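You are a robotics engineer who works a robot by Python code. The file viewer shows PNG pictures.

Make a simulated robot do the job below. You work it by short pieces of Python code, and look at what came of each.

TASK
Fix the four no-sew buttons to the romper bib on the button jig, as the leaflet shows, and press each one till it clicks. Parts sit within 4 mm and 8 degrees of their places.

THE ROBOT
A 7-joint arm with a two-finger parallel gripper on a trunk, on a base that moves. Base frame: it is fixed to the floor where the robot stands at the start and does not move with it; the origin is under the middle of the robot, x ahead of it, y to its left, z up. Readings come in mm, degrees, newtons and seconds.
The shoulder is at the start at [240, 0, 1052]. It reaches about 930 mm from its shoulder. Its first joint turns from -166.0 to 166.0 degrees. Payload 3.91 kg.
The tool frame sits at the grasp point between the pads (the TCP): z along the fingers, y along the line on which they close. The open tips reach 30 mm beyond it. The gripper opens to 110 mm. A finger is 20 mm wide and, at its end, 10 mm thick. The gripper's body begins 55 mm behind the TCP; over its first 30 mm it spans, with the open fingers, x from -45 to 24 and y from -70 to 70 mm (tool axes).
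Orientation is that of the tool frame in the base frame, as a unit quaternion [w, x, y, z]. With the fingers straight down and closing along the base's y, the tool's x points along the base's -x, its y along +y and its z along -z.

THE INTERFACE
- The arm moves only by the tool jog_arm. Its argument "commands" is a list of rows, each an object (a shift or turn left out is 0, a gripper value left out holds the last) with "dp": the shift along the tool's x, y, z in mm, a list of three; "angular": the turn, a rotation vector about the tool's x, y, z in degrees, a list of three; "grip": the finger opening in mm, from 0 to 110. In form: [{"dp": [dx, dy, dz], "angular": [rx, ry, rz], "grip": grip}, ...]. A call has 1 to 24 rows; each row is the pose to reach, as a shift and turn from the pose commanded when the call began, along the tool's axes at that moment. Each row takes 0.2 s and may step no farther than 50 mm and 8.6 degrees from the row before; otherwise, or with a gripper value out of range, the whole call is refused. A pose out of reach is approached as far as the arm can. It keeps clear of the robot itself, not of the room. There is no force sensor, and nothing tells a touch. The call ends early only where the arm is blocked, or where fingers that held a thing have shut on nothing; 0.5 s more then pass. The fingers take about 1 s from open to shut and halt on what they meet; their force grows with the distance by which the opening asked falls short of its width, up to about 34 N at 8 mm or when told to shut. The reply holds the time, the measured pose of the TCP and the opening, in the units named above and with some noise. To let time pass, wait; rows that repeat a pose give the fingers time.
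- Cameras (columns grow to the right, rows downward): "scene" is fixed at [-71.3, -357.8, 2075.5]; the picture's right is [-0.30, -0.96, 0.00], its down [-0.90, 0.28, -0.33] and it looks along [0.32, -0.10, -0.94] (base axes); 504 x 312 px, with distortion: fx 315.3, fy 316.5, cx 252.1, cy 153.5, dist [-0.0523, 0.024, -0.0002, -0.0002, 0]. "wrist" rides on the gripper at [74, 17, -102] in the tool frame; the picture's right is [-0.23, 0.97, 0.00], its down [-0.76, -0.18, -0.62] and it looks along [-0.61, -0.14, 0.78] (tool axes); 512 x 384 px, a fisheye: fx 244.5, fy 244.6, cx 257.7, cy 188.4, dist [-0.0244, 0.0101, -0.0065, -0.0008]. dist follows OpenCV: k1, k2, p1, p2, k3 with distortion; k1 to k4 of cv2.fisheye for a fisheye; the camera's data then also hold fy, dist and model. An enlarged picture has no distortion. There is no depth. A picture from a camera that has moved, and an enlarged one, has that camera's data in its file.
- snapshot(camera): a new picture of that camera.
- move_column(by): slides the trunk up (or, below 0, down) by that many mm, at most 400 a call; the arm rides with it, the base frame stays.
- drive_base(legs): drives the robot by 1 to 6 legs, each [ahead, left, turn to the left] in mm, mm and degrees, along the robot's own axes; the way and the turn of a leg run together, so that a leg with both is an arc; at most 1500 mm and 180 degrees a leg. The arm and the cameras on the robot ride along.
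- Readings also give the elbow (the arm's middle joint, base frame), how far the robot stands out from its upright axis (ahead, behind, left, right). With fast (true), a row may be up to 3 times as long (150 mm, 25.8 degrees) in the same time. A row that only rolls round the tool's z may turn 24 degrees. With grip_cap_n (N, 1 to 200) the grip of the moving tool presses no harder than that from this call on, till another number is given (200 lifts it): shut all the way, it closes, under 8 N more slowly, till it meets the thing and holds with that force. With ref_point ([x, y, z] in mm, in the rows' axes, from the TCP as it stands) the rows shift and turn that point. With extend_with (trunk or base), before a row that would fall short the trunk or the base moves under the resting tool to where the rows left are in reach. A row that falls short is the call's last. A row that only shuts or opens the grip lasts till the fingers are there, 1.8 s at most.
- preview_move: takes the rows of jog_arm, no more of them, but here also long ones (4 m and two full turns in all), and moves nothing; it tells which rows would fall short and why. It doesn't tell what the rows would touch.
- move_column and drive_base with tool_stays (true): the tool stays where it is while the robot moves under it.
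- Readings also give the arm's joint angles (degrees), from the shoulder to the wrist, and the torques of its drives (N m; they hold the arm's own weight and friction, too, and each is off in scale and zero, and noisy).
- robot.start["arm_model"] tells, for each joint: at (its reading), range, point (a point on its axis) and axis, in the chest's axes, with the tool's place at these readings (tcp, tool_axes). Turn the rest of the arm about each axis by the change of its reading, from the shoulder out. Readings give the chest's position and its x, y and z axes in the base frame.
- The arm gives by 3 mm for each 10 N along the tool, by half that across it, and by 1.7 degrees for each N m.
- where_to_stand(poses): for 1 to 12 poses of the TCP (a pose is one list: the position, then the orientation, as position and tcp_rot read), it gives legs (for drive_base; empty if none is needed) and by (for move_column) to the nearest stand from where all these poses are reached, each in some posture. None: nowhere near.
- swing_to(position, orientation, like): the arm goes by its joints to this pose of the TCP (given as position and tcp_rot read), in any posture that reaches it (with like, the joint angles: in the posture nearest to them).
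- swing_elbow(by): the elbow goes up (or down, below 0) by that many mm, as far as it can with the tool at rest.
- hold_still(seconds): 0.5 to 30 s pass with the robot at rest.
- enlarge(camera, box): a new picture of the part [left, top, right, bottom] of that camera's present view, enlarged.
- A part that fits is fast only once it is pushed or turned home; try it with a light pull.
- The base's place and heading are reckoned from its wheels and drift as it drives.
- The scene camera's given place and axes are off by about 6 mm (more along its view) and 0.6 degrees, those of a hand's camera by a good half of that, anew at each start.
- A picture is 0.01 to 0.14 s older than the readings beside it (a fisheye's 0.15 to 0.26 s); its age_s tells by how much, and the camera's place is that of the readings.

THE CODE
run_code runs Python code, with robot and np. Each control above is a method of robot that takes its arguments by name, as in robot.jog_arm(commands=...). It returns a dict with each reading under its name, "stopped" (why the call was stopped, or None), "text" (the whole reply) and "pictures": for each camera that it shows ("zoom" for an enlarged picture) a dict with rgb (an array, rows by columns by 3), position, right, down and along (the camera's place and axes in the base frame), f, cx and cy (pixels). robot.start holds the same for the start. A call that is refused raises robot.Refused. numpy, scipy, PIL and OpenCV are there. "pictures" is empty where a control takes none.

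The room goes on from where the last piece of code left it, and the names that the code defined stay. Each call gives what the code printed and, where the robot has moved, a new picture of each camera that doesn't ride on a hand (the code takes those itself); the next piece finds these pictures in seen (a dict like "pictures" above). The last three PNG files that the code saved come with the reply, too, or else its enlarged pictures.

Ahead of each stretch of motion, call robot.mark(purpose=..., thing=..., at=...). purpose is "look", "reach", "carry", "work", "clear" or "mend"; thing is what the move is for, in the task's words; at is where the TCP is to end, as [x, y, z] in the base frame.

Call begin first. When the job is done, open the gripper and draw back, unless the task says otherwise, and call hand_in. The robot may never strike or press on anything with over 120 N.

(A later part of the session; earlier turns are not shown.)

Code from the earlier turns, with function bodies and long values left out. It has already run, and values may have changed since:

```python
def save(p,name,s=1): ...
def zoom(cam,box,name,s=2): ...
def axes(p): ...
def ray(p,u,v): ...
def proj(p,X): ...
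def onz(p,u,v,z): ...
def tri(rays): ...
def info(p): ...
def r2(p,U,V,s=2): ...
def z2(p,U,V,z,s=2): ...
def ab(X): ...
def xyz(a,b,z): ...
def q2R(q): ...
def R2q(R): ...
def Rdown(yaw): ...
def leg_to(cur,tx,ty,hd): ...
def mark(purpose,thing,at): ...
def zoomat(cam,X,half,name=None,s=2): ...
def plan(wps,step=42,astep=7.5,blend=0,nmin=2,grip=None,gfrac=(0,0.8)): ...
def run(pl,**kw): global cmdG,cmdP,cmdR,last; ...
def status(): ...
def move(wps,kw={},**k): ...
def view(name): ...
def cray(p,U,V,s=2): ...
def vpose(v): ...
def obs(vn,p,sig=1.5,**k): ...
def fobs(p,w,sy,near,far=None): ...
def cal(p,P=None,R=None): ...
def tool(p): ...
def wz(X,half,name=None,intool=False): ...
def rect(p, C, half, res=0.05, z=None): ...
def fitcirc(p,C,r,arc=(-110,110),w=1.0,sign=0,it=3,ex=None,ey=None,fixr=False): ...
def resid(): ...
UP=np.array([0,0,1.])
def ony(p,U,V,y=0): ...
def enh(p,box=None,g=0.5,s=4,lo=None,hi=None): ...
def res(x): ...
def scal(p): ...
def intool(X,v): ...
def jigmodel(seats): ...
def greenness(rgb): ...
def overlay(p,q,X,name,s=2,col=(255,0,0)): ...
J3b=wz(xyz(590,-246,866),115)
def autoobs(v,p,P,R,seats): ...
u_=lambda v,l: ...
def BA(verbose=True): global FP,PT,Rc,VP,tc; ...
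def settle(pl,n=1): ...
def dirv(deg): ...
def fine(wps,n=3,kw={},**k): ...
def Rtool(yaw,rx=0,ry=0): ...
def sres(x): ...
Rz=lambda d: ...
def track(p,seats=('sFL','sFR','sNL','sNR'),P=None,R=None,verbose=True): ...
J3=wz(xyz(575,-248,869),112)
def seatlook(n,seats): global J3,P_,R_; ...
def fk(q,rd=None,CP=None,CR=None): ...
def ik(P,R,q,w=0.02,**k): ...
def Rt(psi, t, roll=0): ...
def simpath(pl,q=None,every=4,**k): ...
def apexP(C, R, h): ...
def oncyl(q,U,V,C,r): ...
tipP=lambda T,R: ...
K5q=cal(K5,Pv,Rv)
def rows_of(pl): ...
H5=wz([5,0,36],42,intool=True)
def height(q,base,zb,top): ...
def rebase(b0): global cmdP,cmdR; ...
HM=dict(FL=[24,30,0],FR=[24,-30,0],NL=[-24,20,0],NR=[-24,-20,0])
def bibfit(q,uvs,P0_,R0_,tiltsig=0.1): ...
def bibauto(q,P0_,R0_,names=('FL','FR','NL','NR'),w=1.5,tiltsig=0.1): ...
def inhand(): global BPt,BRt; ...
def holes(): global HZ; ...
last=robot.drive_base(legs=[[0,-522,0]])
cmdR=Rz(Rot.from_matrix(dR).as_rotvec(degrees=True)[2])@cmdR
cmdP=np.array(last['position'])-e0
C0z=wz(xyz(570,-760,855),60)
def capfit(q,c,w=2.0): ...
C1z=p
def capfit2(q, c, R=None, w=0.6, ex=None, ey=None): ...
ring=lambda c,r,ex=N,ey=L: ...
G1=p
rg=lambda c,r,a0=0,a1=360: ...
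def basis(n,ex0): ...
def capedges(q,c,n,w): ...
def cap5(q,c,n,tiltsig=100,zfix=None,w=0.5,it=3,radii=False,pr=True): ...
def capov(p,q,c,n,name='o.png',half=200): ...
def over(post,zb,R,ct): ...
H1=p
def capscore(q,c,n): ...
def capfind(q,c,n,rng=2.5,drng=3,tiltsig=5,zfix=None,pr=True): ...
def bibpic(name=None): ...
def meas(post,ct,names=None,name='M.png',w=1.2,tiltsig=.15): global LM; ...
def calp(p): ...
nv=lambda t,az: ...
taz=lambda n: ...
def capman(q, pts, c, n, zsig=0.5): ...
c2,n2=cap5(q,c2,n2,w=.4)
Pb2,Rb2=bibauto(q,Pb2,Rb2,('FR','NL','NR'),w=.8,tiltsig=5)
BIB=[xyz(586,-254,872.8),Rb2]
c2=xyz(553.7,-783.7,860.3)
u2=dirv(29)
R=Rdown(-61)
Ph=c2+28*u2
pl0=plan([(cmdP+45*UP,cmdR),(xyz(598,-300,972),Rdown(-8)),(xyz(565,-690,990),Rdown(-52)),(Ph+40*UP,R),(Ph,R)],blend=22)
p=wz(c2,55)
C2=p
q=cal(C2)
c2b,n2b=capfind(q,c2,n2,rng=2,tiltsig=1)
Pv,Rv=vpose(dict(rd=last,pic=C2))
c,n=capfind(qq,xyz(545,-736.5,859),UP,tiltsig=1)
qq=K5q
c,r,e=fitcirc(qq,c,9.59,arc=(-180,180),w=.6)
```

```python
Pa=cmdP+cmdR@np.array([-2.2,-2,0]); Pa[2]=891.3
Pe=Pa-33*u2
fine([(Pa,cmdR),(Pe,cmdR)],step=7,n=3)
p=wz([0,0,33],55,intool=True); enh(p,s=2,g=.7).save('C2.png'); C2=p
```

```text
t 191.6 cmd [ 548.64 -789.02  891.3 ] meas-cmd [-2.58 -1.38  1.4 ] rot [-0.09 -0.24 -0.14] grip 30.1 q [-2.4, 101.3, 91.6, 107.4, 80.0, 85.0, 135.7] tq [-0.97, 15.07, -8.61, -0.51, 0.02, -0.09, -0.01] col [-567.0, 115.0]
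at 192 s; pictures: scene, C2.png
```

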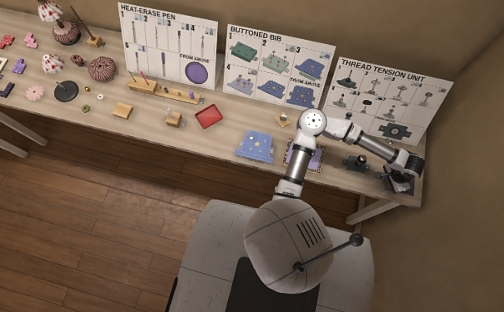

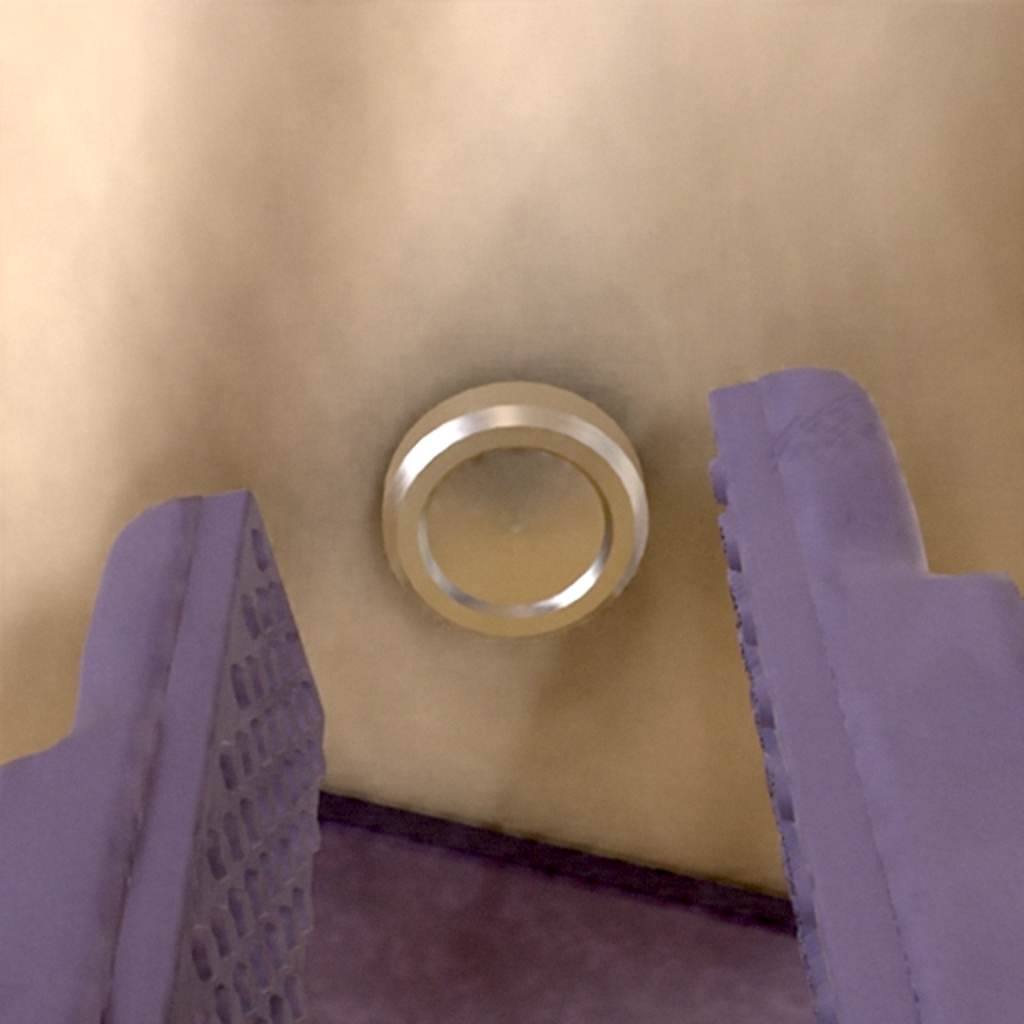

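```python
q=tool(C2); c,n=capfind(q,z2(q,516,527,34),[0,0,-1],rng=1.5)
assert abs(c[0])<3 and abs(c[1])<3 and 31<c[2]<37
P1=cmdP+cmdR@np.array([c[0],c[1],c[2]-25.0])
mark('reach','second button cap',P1)
run(settle(settle(plan([(P1,cmdR)],step=10),1)+[(P1,cmdR,16.0)],2))
p=wz([0,0,25],45,intool=True); enh(p,s=2,g=.7).save('G2.png'); CT2,n=capfind(tool(p),[0,0,25],[0,0,-1])
```

```text
cap [-0.14  0.72 34.02] n [-0.  0. -1.] tilt [-0.2 -0.2] pts 287 med 0.021
t 193.6 cmd [ 549.34 -788.79  882.28] meas-cmd [-0.62  0.95  0.32] rot [-0.09 -0.24 -0.14] grip 18.3 q [-2.3, 100.6, 92.6, 107.3, 80.9, 84.3, 135.8] tq [-1.25, 15.25, -8.3, -0.9, 0.02, -0.05, -0.02] col [-567.0, 115.0]
cap [ 0.74 -0.18 24.04] n [-0. -0. -1.] tilt [-0.1  0. ] pts 333 med 0.018
at 194 s; pictures: scene, G2.png
```

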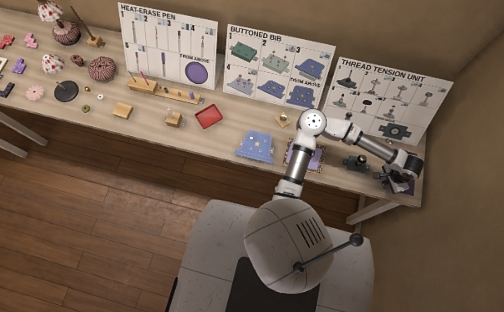

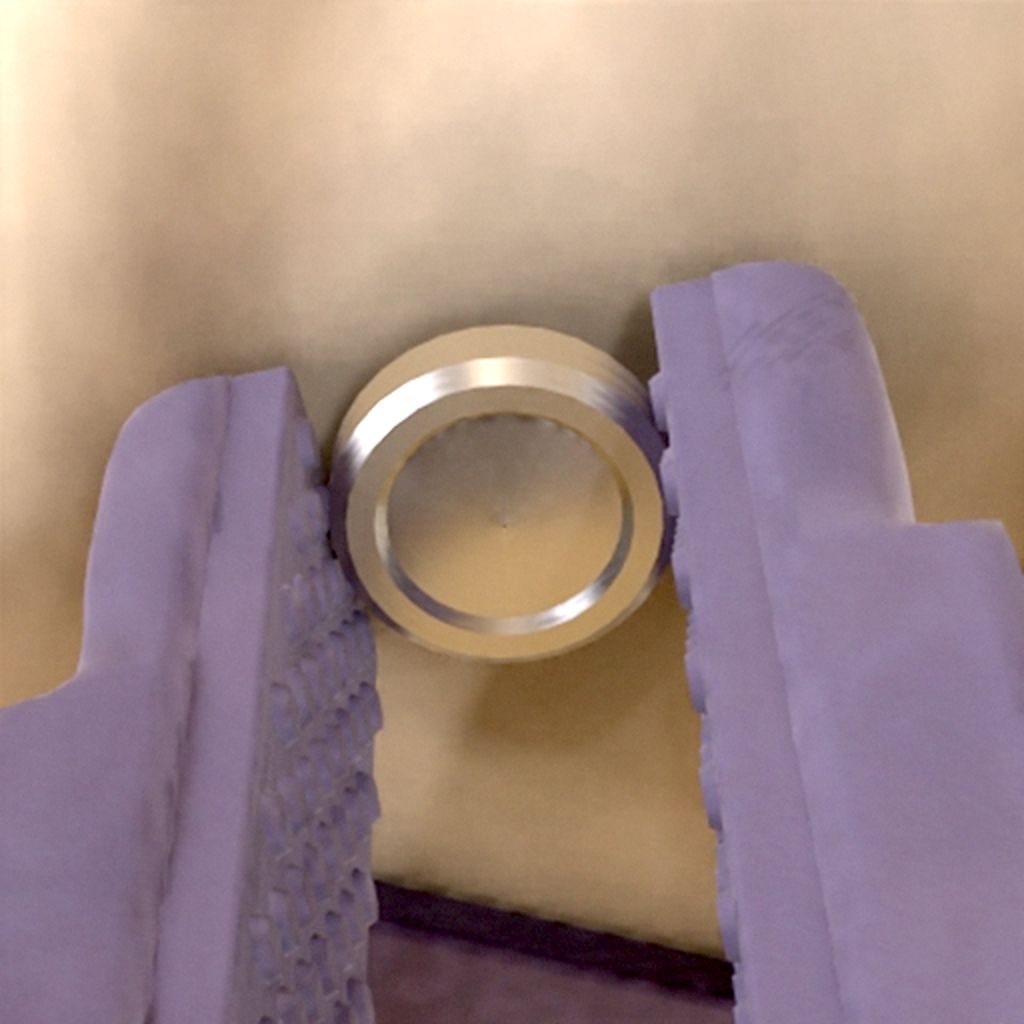

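```python
R=Rdown(0); postFR=xyz(608.2,-284.9,878.8)
Pt=over(postFR,871.4,R,CT2); Ph=over(postFR,883.3,R,CT2)
mark('carry','second button cap',Pt)
pl=plan([(cmdP+45*UP,cmdR),(xyz(550,-690,985),Rdown(-50)),(xyz(600,-340,965),Rdown(-4)),(Ph+22*UP,R),(Ph,R)],blend=22,grip=10,gfrac=(.4,1))
run(settle(pl,3))
d,ct=meas('FR',CT2,('NL','NR'),w=1.5)
```

```text
t 197.7 cmd [ 608.94 -284.72  917.34] meas-cmd [ 0.33 -2.24 -0.94] rot [ 0.08 -0.14  0.33] grip 17.6 q [-83.7, 94.9, 80.8, 127.2, 80.5, 94.1, 135.3] tq [-0.97, 13.32, -7.39, -0.72, -0.07, -0.07, -0.09] col [-567.0, 115.0]
bib [ 586.79 -254.81  873.57] yaw -0.72 pitch,roll [ 0.19 -0.01] res 0.0
cap [ 0.72 -0.18 24.01] n [-0.01 -0.   -1.  ] tilt [-0.3  0.1] pts 333 med 0.02
tip [ 609.28 -285.23  879.66] shank [ 608.46 -286.94  882.4 ] diff [ 0.82  1.72 -2.74]
at 198 s; pictures: scene, M.png
```

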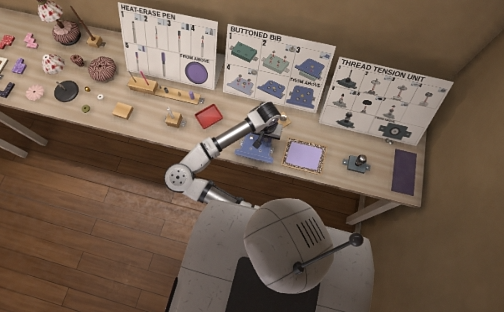

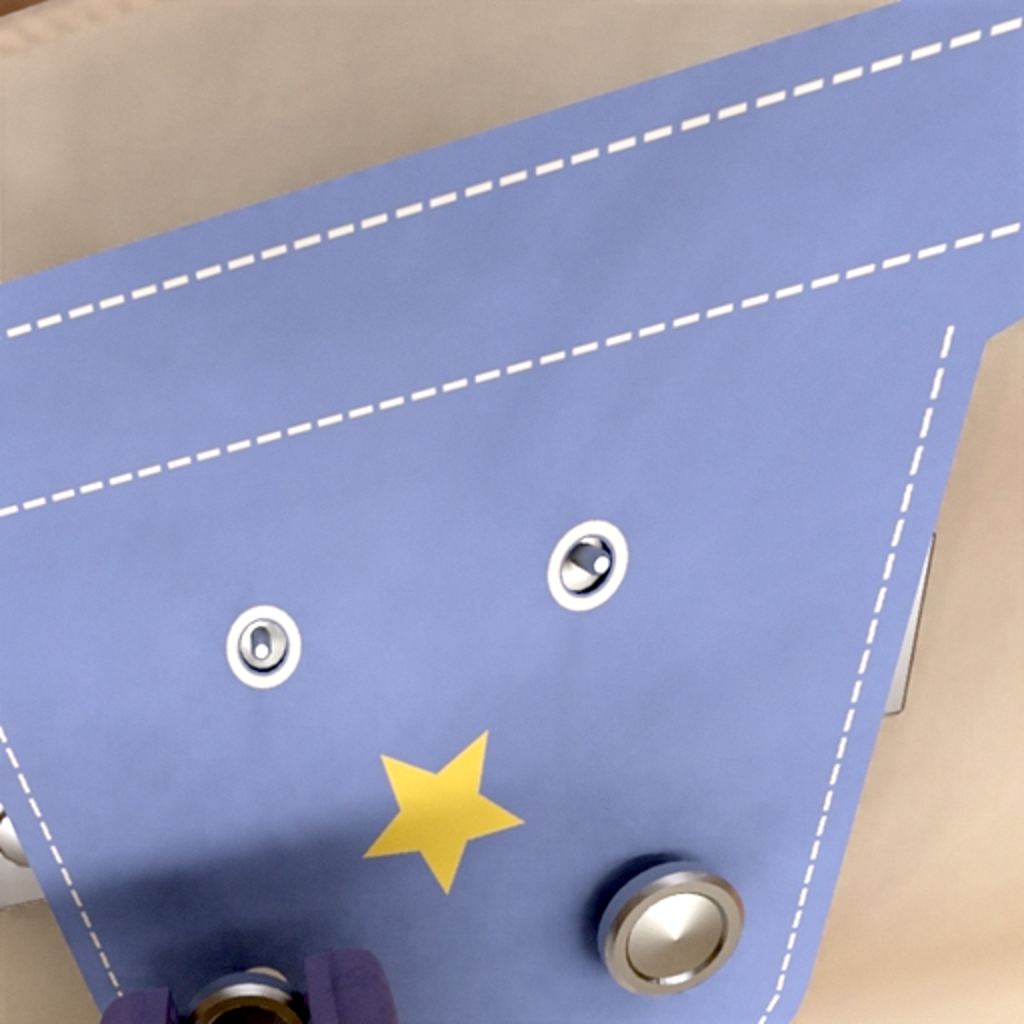

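```python
p,q,Pv,Rv=LM
Pb,Rb=bibauto(q,*BIB,('NL','NR'),w=1.5,tiltsig=.15)
for h in (4.5,5,6):
    print(h,[ab(z2(q,*uv,Pb[2]+h)-Pb-Rb@np.array(HM[k],float))[:2].round(2) for k,uv in dict(NL=(600.5,565),NR=(261.5,651)).items()])
E=Pb+Rb@np.array(HM['FL'],float)
p=wz(E+6*UP,42); qq=cal(p); c,n=capfind(qq,E+9*UP,UP); print(ab(c-E),taz(n)); enh(p,s=2,g=.5).save('a.png')
E=Pb+Rb@np.array(HM['FR'],float)
p=wz(E+6*UP,42); qq=cal(p); overlay(p,qq,ring(E,4.9),'b.png')
```

```text
bib [ 586.79 -254.81  873.57] yaw -0.72 pitch,roll [ 0.19 -0.01] res 0.0
4.5 [array([-0.67,  0.3 ]), array([-0.56, -0.24])]
5 [array([-0.77,  0.16]), array([-0.66, -0.23])]
6 [array([-0.97, -0.12]), array([-0.85, -0.21])]
cap [ 405.72 -509.46  882.11] n [ 0. -0.  1.] tilt [-0.1  0. ] pts 329 med 0.021
[-0.01  0.05  8.46] (0.1, 14.8)
at 198 s; pictures: a.png, b.png
```

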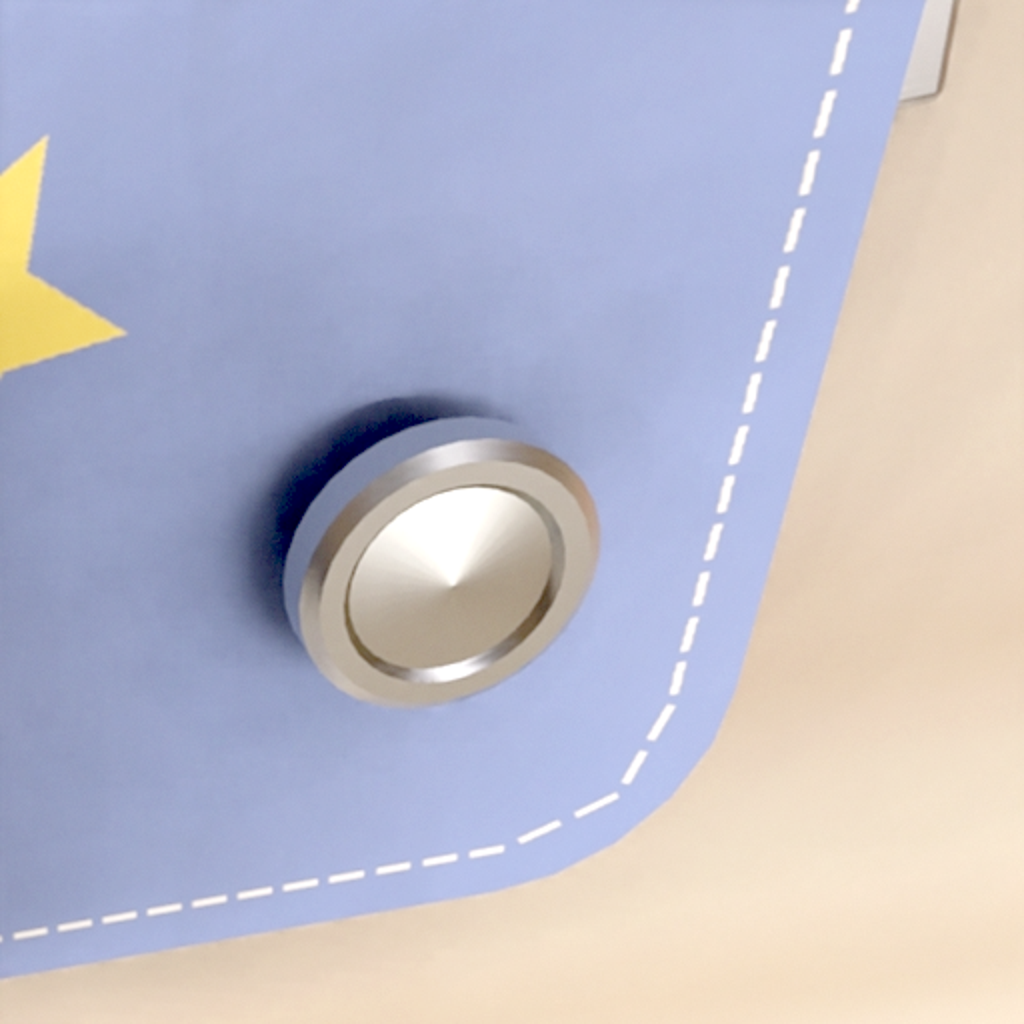

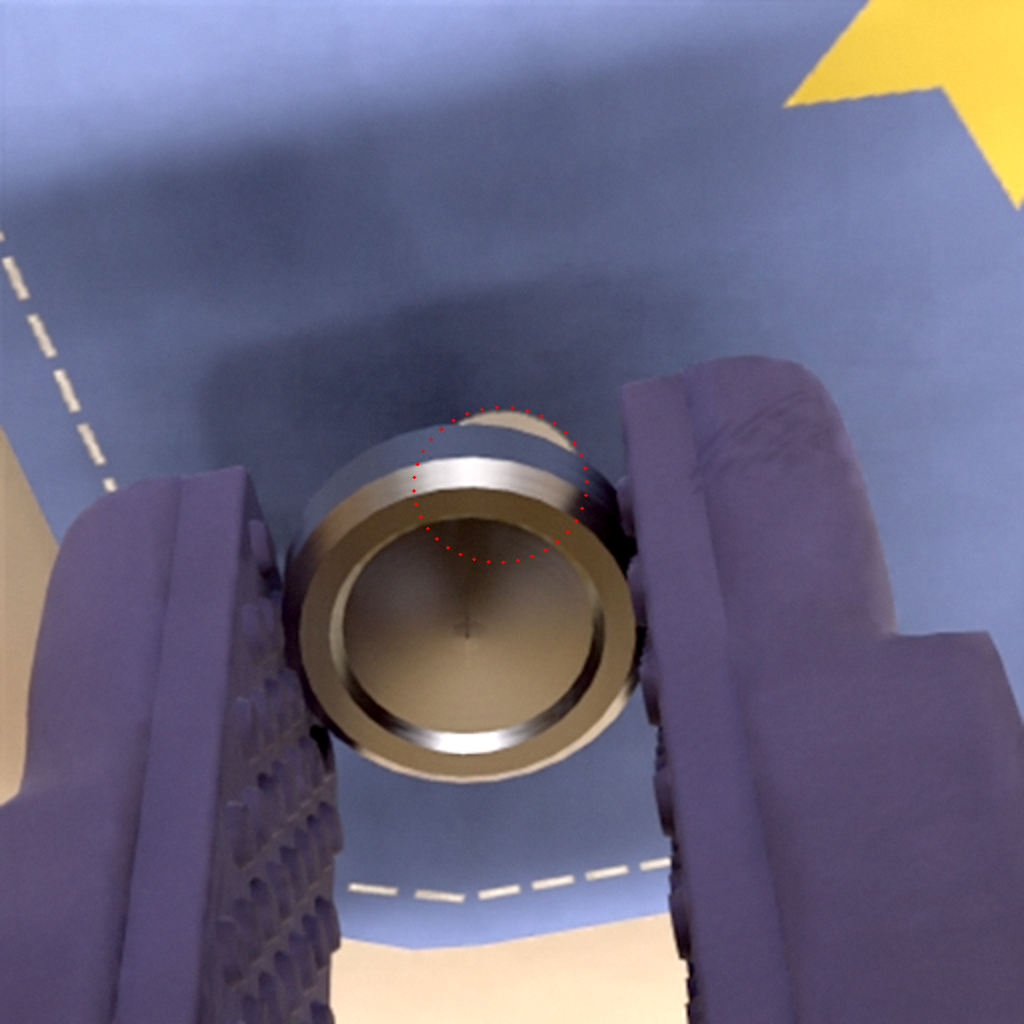

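```python
def presspull(dxy,down,over=7.0,pull=1.0,thing=''):
    P0_=cmdP.copy(); Ps=P0_+dxy-down*UP; R=cmdR.copy()
    mark('work',thing,Ps)
    pl=[(P0_+dxy-1.0*UP,R,None)]
    n=int(np.ceil((down+over-1)/3.6))
    pl+=[(P0_+dxy-z*UP,R,None) for z in np.linspace(1,down+over,n+1)[1:]]
    pl=settle(pl,2)+[(Ps-(over-pull)/2*UP,R,None),(Ps+pull*UP,R,None)]
    run(settle(pl,2)); return Ps
Ps=presspull(xyz(.8,.9,0),10.3,thing='second button cap')
p=wz(Pb+Rb@np.array([0,0,3.]),95); enh(p,s=2,g=.7).save('M.png'); Mq=cal(p)
p2=wz([0,0,25],45,intool=True); ct,nn=capfind(tool(p2),ct,[0,0,-1],rng=2)
```

```text
t 200.5 cmd [ 609.74 -283.82  908.04] meas-cmd [-0.96 -0.98  0.76] rot [ 0.08 -0.14  0.33] grip 17.6 q [-83.9, 94.4, 81.8, 127.4, 81.6, 93.5, 135.5] tq [-0.9, 12.81, -7.14, 0.19, -0.16, 0.08, -0.05] col [-567.0, 115.0]
cap [ 0.74 -0.17 23.88] n [-0.01 -0.   -1.  ] tilt [-0.3 -0. ] pts 339 med 0.019
at 200 s; pictures: scene, M.png
```

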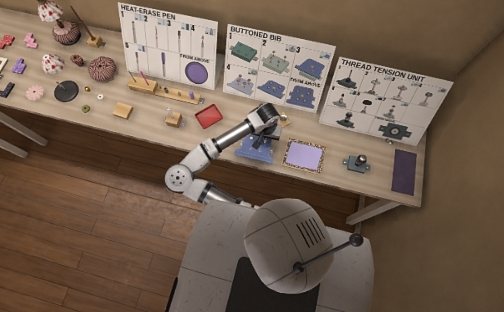

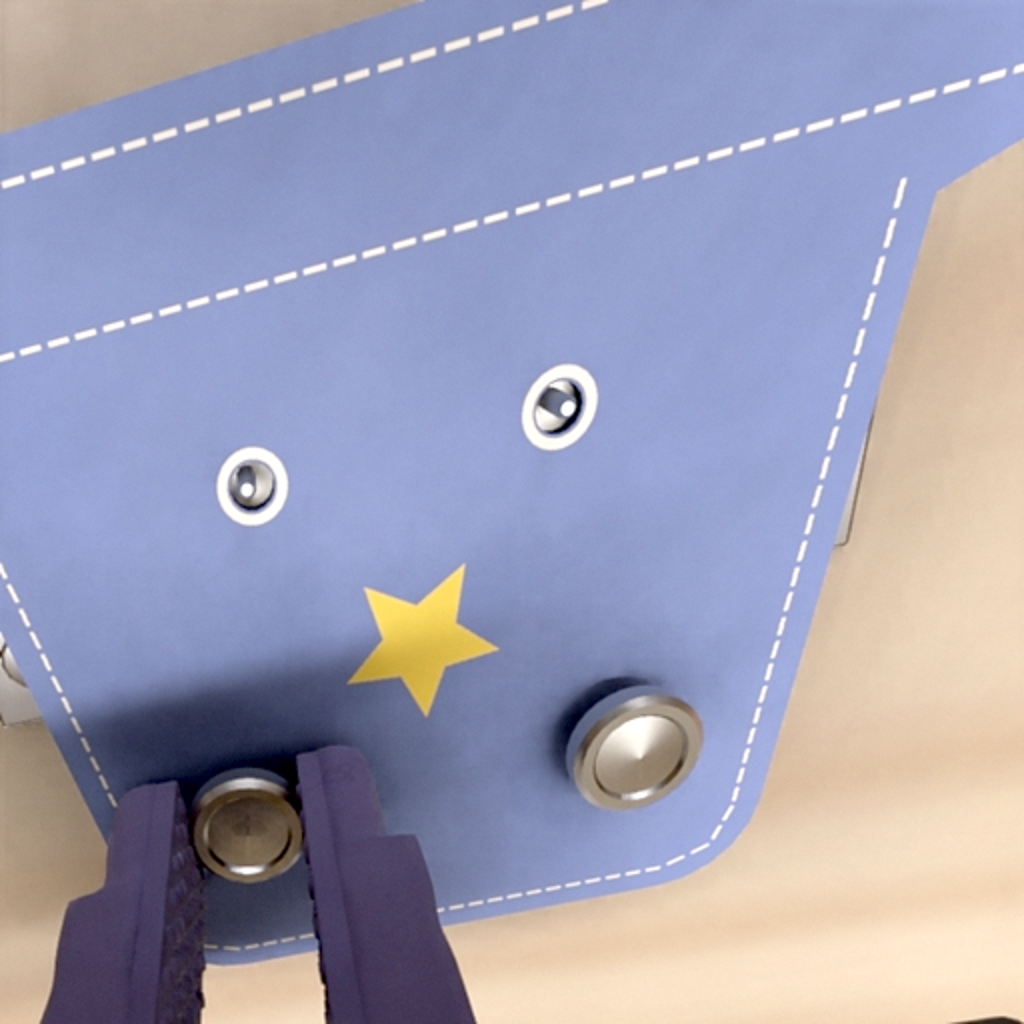

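```python
qq=calp(H1); Pb1,Rb1=bibauto(qq,xyz(586.5,-254.3,873.2),Rz(-.4)@BIB[1],w=1.2,tiltsig=1)
for i,uv in enumerate([(447,501),(514,603),(444,685),(335,642),(330,527)]):
    o,d=r2(qq,*uv); X=o+d*((Pb1-o)@Rb1[:,2])/(d@Rb1[:,2]); HM['s%d'%i]=tuple(Rb1.T@(X-Pb1)); print(i,np.round(HM['s%d'%i],2))
Pv,Rv=vpose(dict(rd=last,pic=p))
uvs=dict(NL=(560,407),NR=(252,486),s0=(465.5,563),s1=(499,649),s2=(426.5,718),s3=(345.5,684),s4=(363.5,587))
Pb2,Rb2=bibfit(Mq,uvs,*BIB,5)
for k in ('FL','FR','NL','NR'): print(k,ab(Pb2+Rb2@np.array(HM[k],float)))
print('held cap top',ab(Pv+Rv@ct))
E=Pb2+Rb2@np.array(HM['FL'],float)
p3=wz(E+6*UP,42); c,n=capfind(cal(p3),E+8.5*UP,UP); print('FL cap',ab(c),taz(n))
Pb3,Rb3=bibauto(Mq,Pb2,Rb2,('NL','NR'),w=.8)
for k in ('FL','FR','NL','NR'): print(k,ab(Pb3+Rb3@np.array(HM[k],float)))
print([ab(z2(Mq,*uv,878.7)) for uv in [(567,408.5),(247,489)]])
```

```text
bib [ 586.75 -254.24  872.87] yaw -1.08 pitch,roll [ 0.34 -0.05] res 0.11
0 [-7.93  7.19 -0.  ]
1 [ 5.53 11.54 -0.  ]
2 [14.09 -0.03 -0.  ]
3 [  5.77 -11.58   0.  ]
4 [-7.89 -7.18 -0.  ]
bib [ 584.43 -253.91  875.74] yaw -0.88 pitch,roll [-0.16 -1.78] res 2.06
FL [ 608.88 -224.29  874.74]
FR [ 607.96 -284.26  876.61]
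NL [ 560.73 -233.55  875.19]
NR [ 560.12 -273.53  876.43]
held cap top [ 607.49 -284.72  884.73]
cap [ 404.48 -507.51  882.87] n [0.02 0.02 1.  ] tilt [-1.  -1.3] pts 328 med 0.02
FL cap [ 609.08 -224.04  882.87] (1.6, 82.9)
bib [ 584.53 -253.85  875.29] yaw -0.72 pitch,roll [-0.16 -1.78] res 0.0
FL [ 608.9  -224.17  874.29]
FR [ 608.16 -284.13  876.15]
NL [ 560.78 -233.56  874.73]
NR [ 560.28 -273.54  875.98]
[array([ 560.27, -233.71,  878.7 ]), array([ 559.84, -274.17,  878.7 ])]
at 200 s; pictures: 576_zoom.png
```

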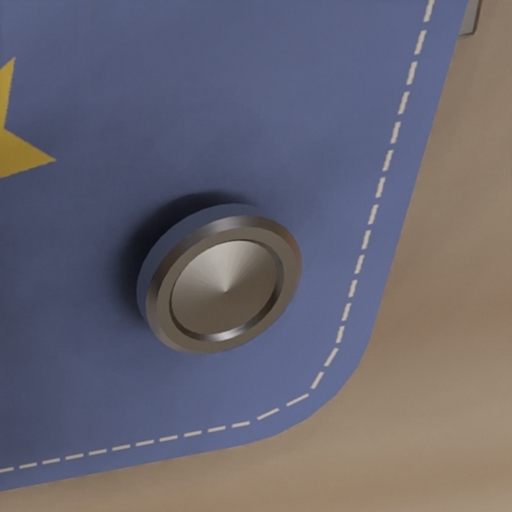

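```python
Pd=cmdP+xyz(0,0,-3.6)
fine([(Pd,cmdR)],step=4,n=1)
p=wz(Pb+Rb@np.array([0,0,3.]),95); enh(p,s=2,g=.7).save('M.png'); Mq=cal(p); Pv,Rv=vpose(dict(rd=last,pic=p))
E=xyz(609,-224,873.3)
p3=wz(E+6*UP,42); c,n=capfind(cal(p3),E+8.5*UP,UP); print('FL cap',ab(c),taz(n)); print('held cap top',ab(Pv+Rv@ct))
```

```text
t 201.3 cmd [ 609.74 -283.82  904.44] meas-cmd [-0.74 -0.96  3.96] rot [ 0.16 -0.28  0.33] grip 17.6 q [-83.9, 94.4, 81.9, 127.4, 81.7, 93.5, 135.5] tq [-1.24, 11.71, -4.08, 0.41, -0.08, 0.01, -0.06] col [-567.0, 115.0]
cap [ 405.49 -508.13  882.09] n [0.02 0.03 1.  ] tilt [-0.9 -1.5] pts 327 med 0.021
FL cap [ 610.27 -224.05  882.09] (1.8, 90.8)
held cap top [ 607.72 -284.73  884.36]
at 201 s; pictures: scene, M.png
```

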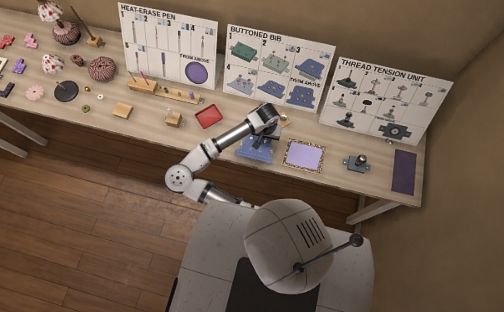

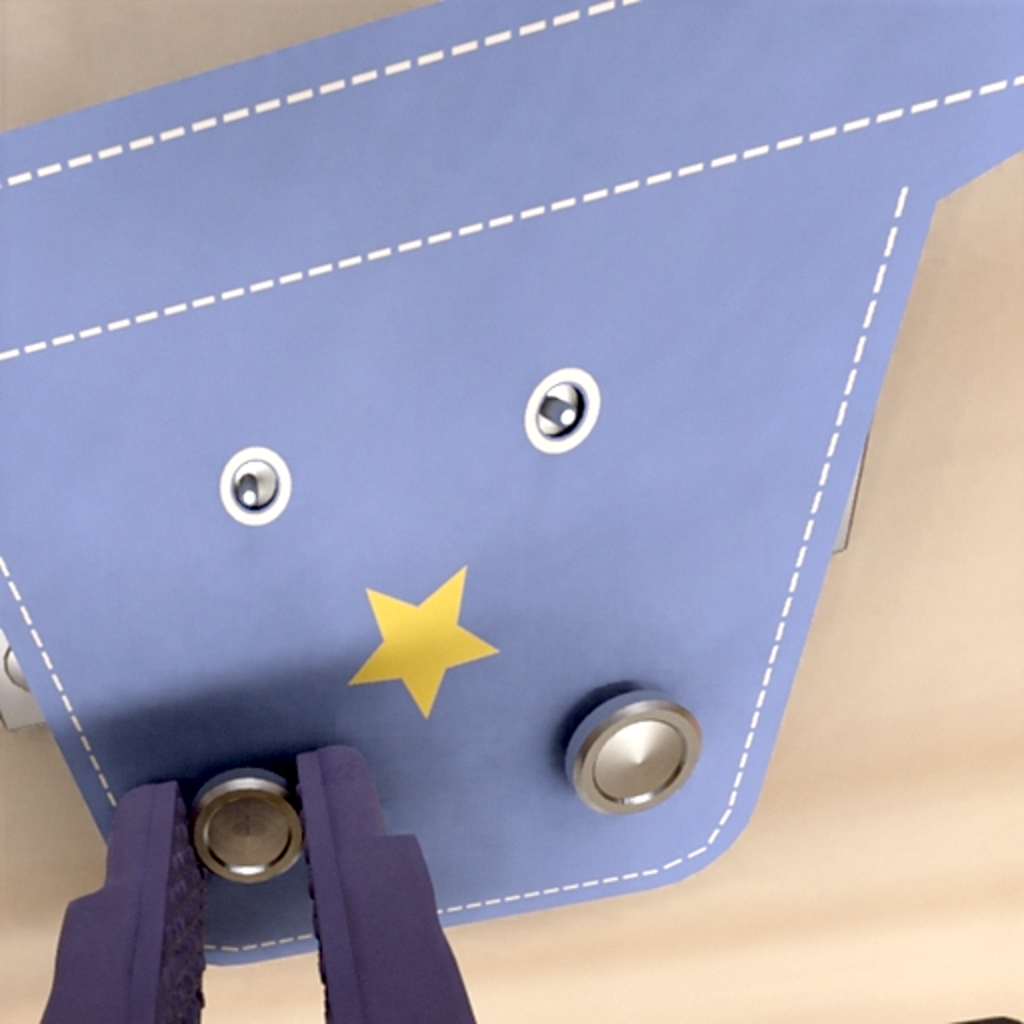

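```python
uvs=dict(NL=(563,410.5),NR=(255.5,486),s0=(467.5,565),s1=(500,651),s2=(427,719),s3=(346.5,685),s4=(365,588))
Pb2,Rb2=bibfit(Mq,uvs,*BIB,5)
Pb3,Rb3=bibauto(Mq,Pb2,Rb2,('NL','NR'),w=.8)
for k in ('FL','FR','NL','NR'): print(k,ab(Pb3+Rb3@np.array(HM[k],float)))
print([ab(z2(Mq,*uv,878.7)) for uv in [(567.5,417),(249.5,498)]])
for k in ('NL','NR'):
    p=wz(Pb3+Rb3@np.array(HM[k],float),20); enh(p,s=2,g=.8).save(k+'.png'); globals()['Z'+k]=cal(p)
p2=wz([0,0,25],45,intool=True); ct,nn=capfind(tool(p2),ct,[0,0,-1],rng=2)
zoom('scene',[232,125,282,168],'S.png')
```

```text
bib [ 584.99 -253.72  875.16] yaw -1.39 pitch,roll [-0.13 -1.83] res 2.04
bib [ 585.1  -253.7   874.64] yaw -1.28 pitch,roll [-0.13 -1.83] res 0.0
FL [ 609.76 -224.26  873.63]
FR [ 608.43 -284.21  875.55]
NL [ 561.55 -233.18  874.05]
NR [ 560.66 -273.15  875.33]
[array([ 561.36, -233.8 ,  878.7 ]), array([ 561.11, -274.08,  878.7 ])]
cap [ 0.72 -0.17 23.9 ] n [-0.01 -0.   -1.  ] tilt [-0.3 -0. ] pts 337 med 0.019
at 201 s; pictures: NL.png, NR.png, S.png
```

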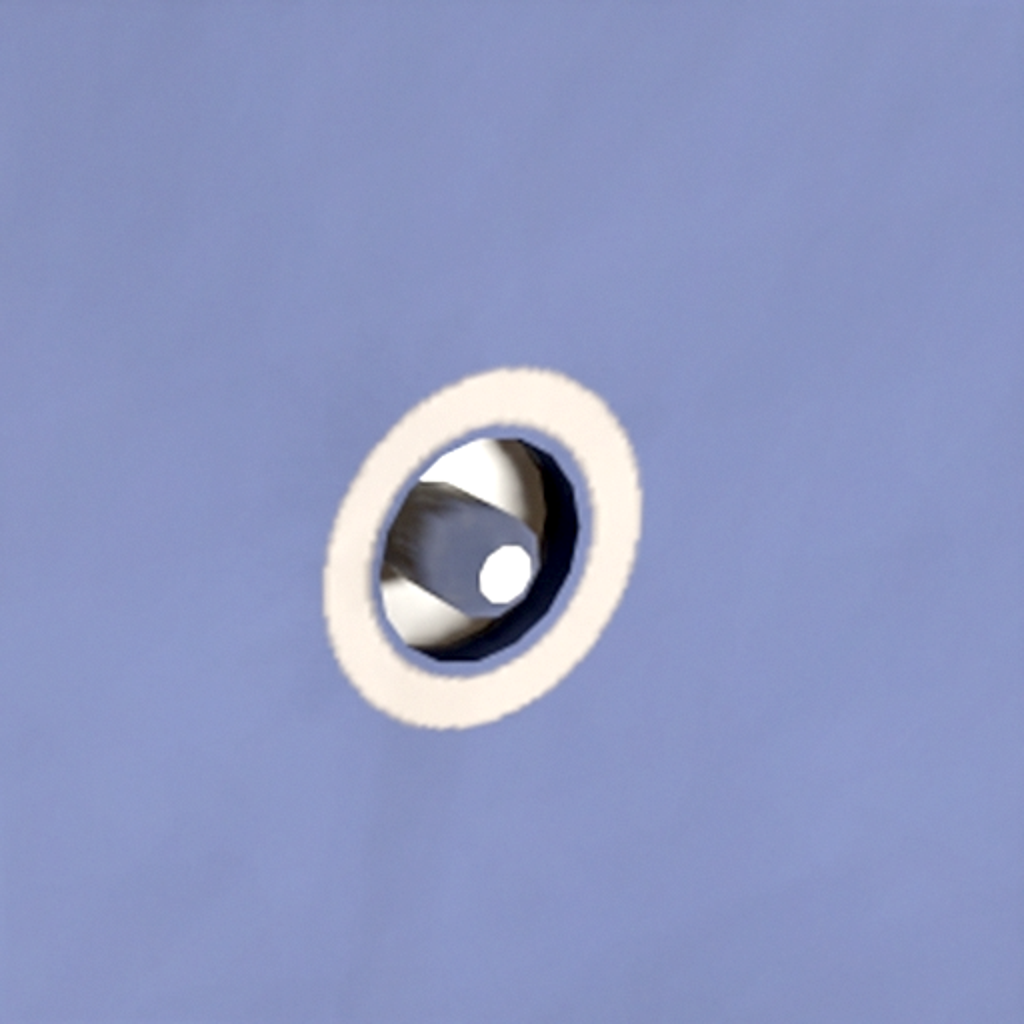

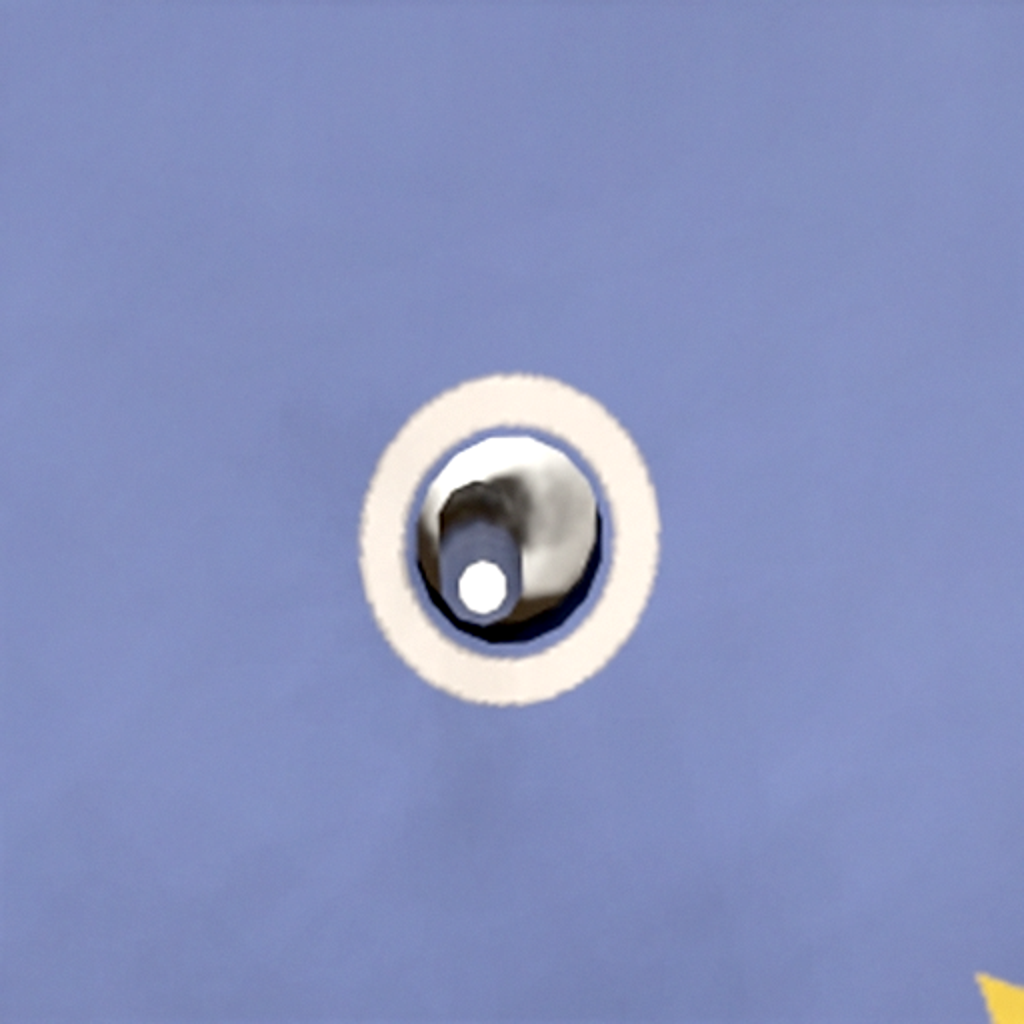

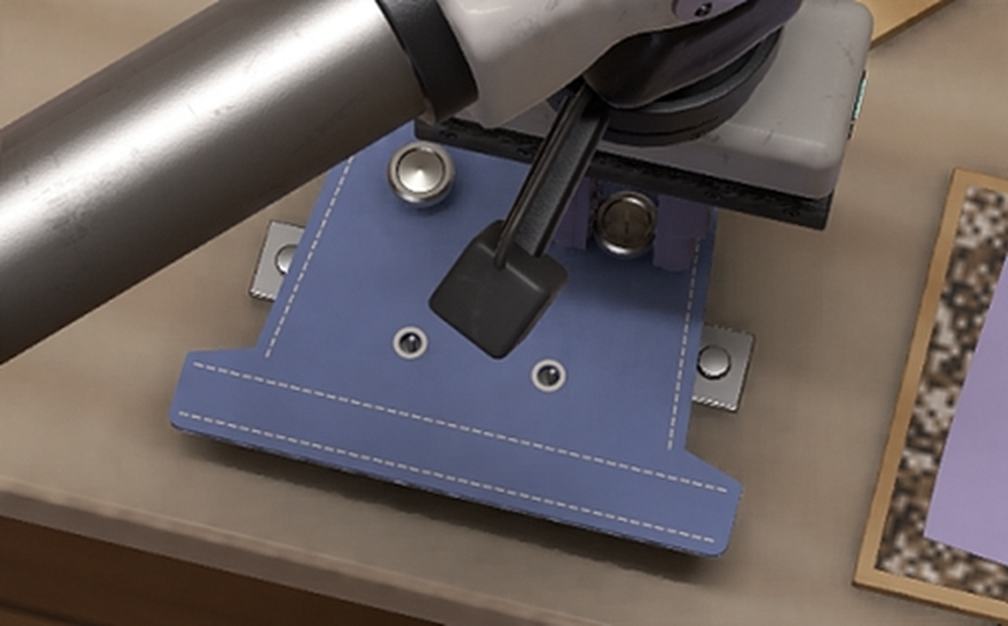

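```python
P0_=cmdP.copy(); R=cmdR.copy()
mark('mend','second button cap',P0_+xyz(1.4,-.3,.4))
pl=[(P0_+xyz(*v),R,None) for v in [(.3,-.1,2.6),(1.2,-.3,2.9),(1.4,-.3,2.4),(1.4,-.3,.4)]]
run(settle(pl,2))
def state2():
    global Mq,Pv,Rv
    p=wz(xyz(586,-254,876),95); enh(p,s=2,g=.7).save('M.png'); Mq=cal(p); Pv,Rv=vpose(dict(rd=last,pic=p))
    E=xyz(609,-224,873.3)
    p3=wz(E+6*UP,42); c,n=capfind(cal(p3,Pv,Rv),E+8.5*UP,UP); print('FL cap',ab(c),taz(n)); print('held cap top',ab(Pv+Rv@ct))
state2()
```

```text
t 202.6 cmd [ 611.14 -284.12  904.84] meas-cmd [-1.94  0.16  2.66] rot [ 0.16 -0.28  0.33] grip 17.6 q [-83.8, 94.4, 81.9, 127.2, 81.7, 93.4, 135.6] tq [-1.23, 11.33, -3.41, 0.77, -0.1, 0.04, -0.12] col [-567.0, 115.0]
cap [ 405.95 -508.02  881.83] n [0.02 0.03 1.  ] tilt [-1.2 -1.5] pts 330 med 0.021
FL cap [ 610.6  -223.72  881.83] (1.9, 81.9)
held cap top [ 608.61 -284.48  884.1 ]
at 203 s; pictures: scene, M.png
```

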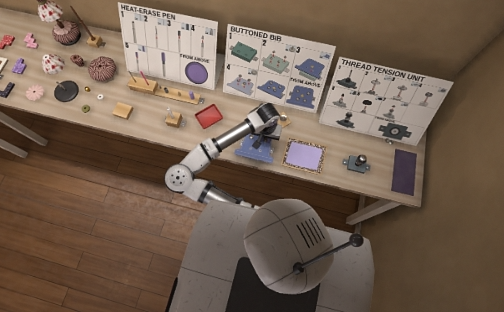

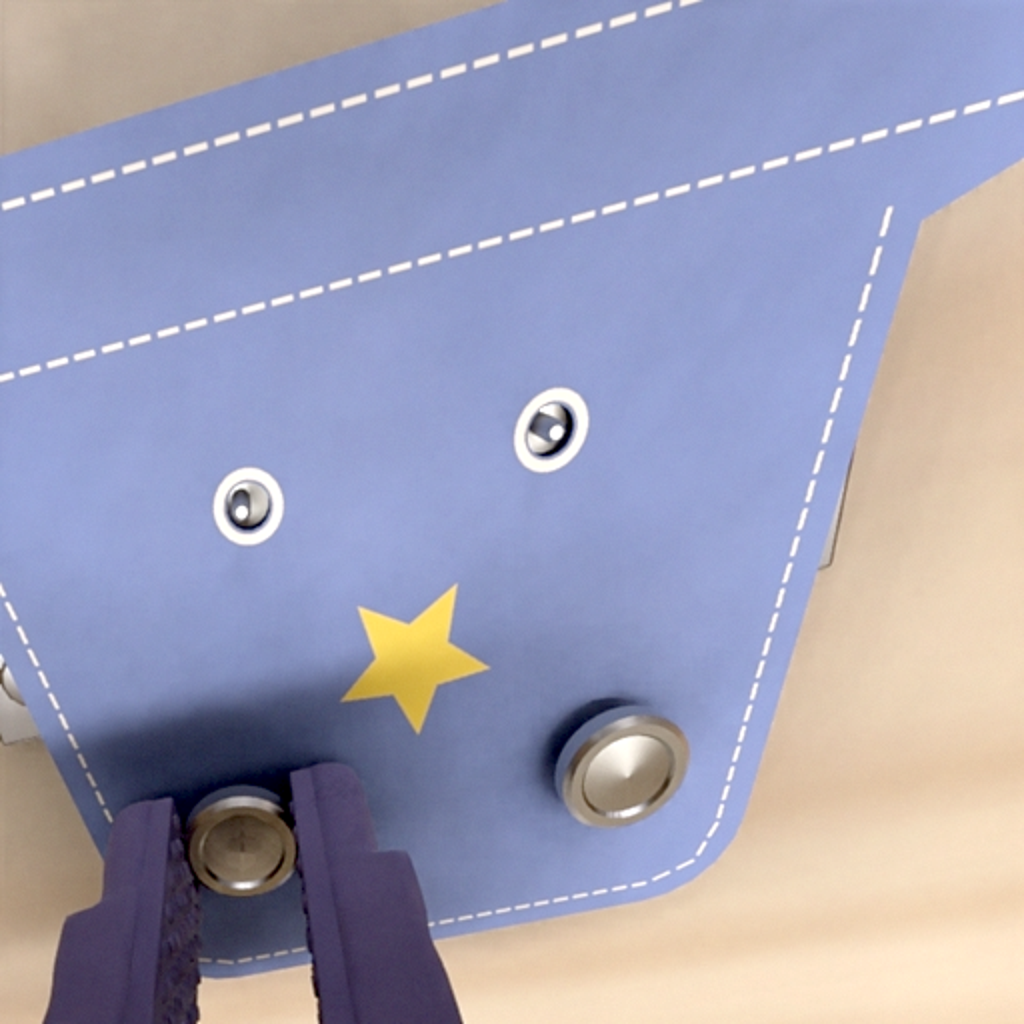

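```python
def tipfit(q,uv,z=878.7):
    g=q['rgb'].astype(float).min(2); u,v=(np.array(uv)+.5)/2-.5
    X=z2(q,*uv,z); C,r,e=fitcirc(q,X,.78,arc=(-180,180),sign=-1,w=.4,it=3); return C
tn=[tipfit(Mq,uv,878.5) for uv in [(556.5,432),(241,512)]]; print([ab(t) for t in tn], ab(Pv+Rv@ct-tn[1]))
enh(J3,s=2,g=.8).save('a.png'); enh(J3b,s=2,g=.8).save('b.png'); enh(H5,s=2,g=.8).save('c.png')
```

```text
[array([ 561.35, -233.66,  878.5 ]), array([ 561.04, -274.03,  878.5 ])] [ 47.57 -10.45   5.6 ]
at 203 s; pictures: a.png, b.png, c.png
```

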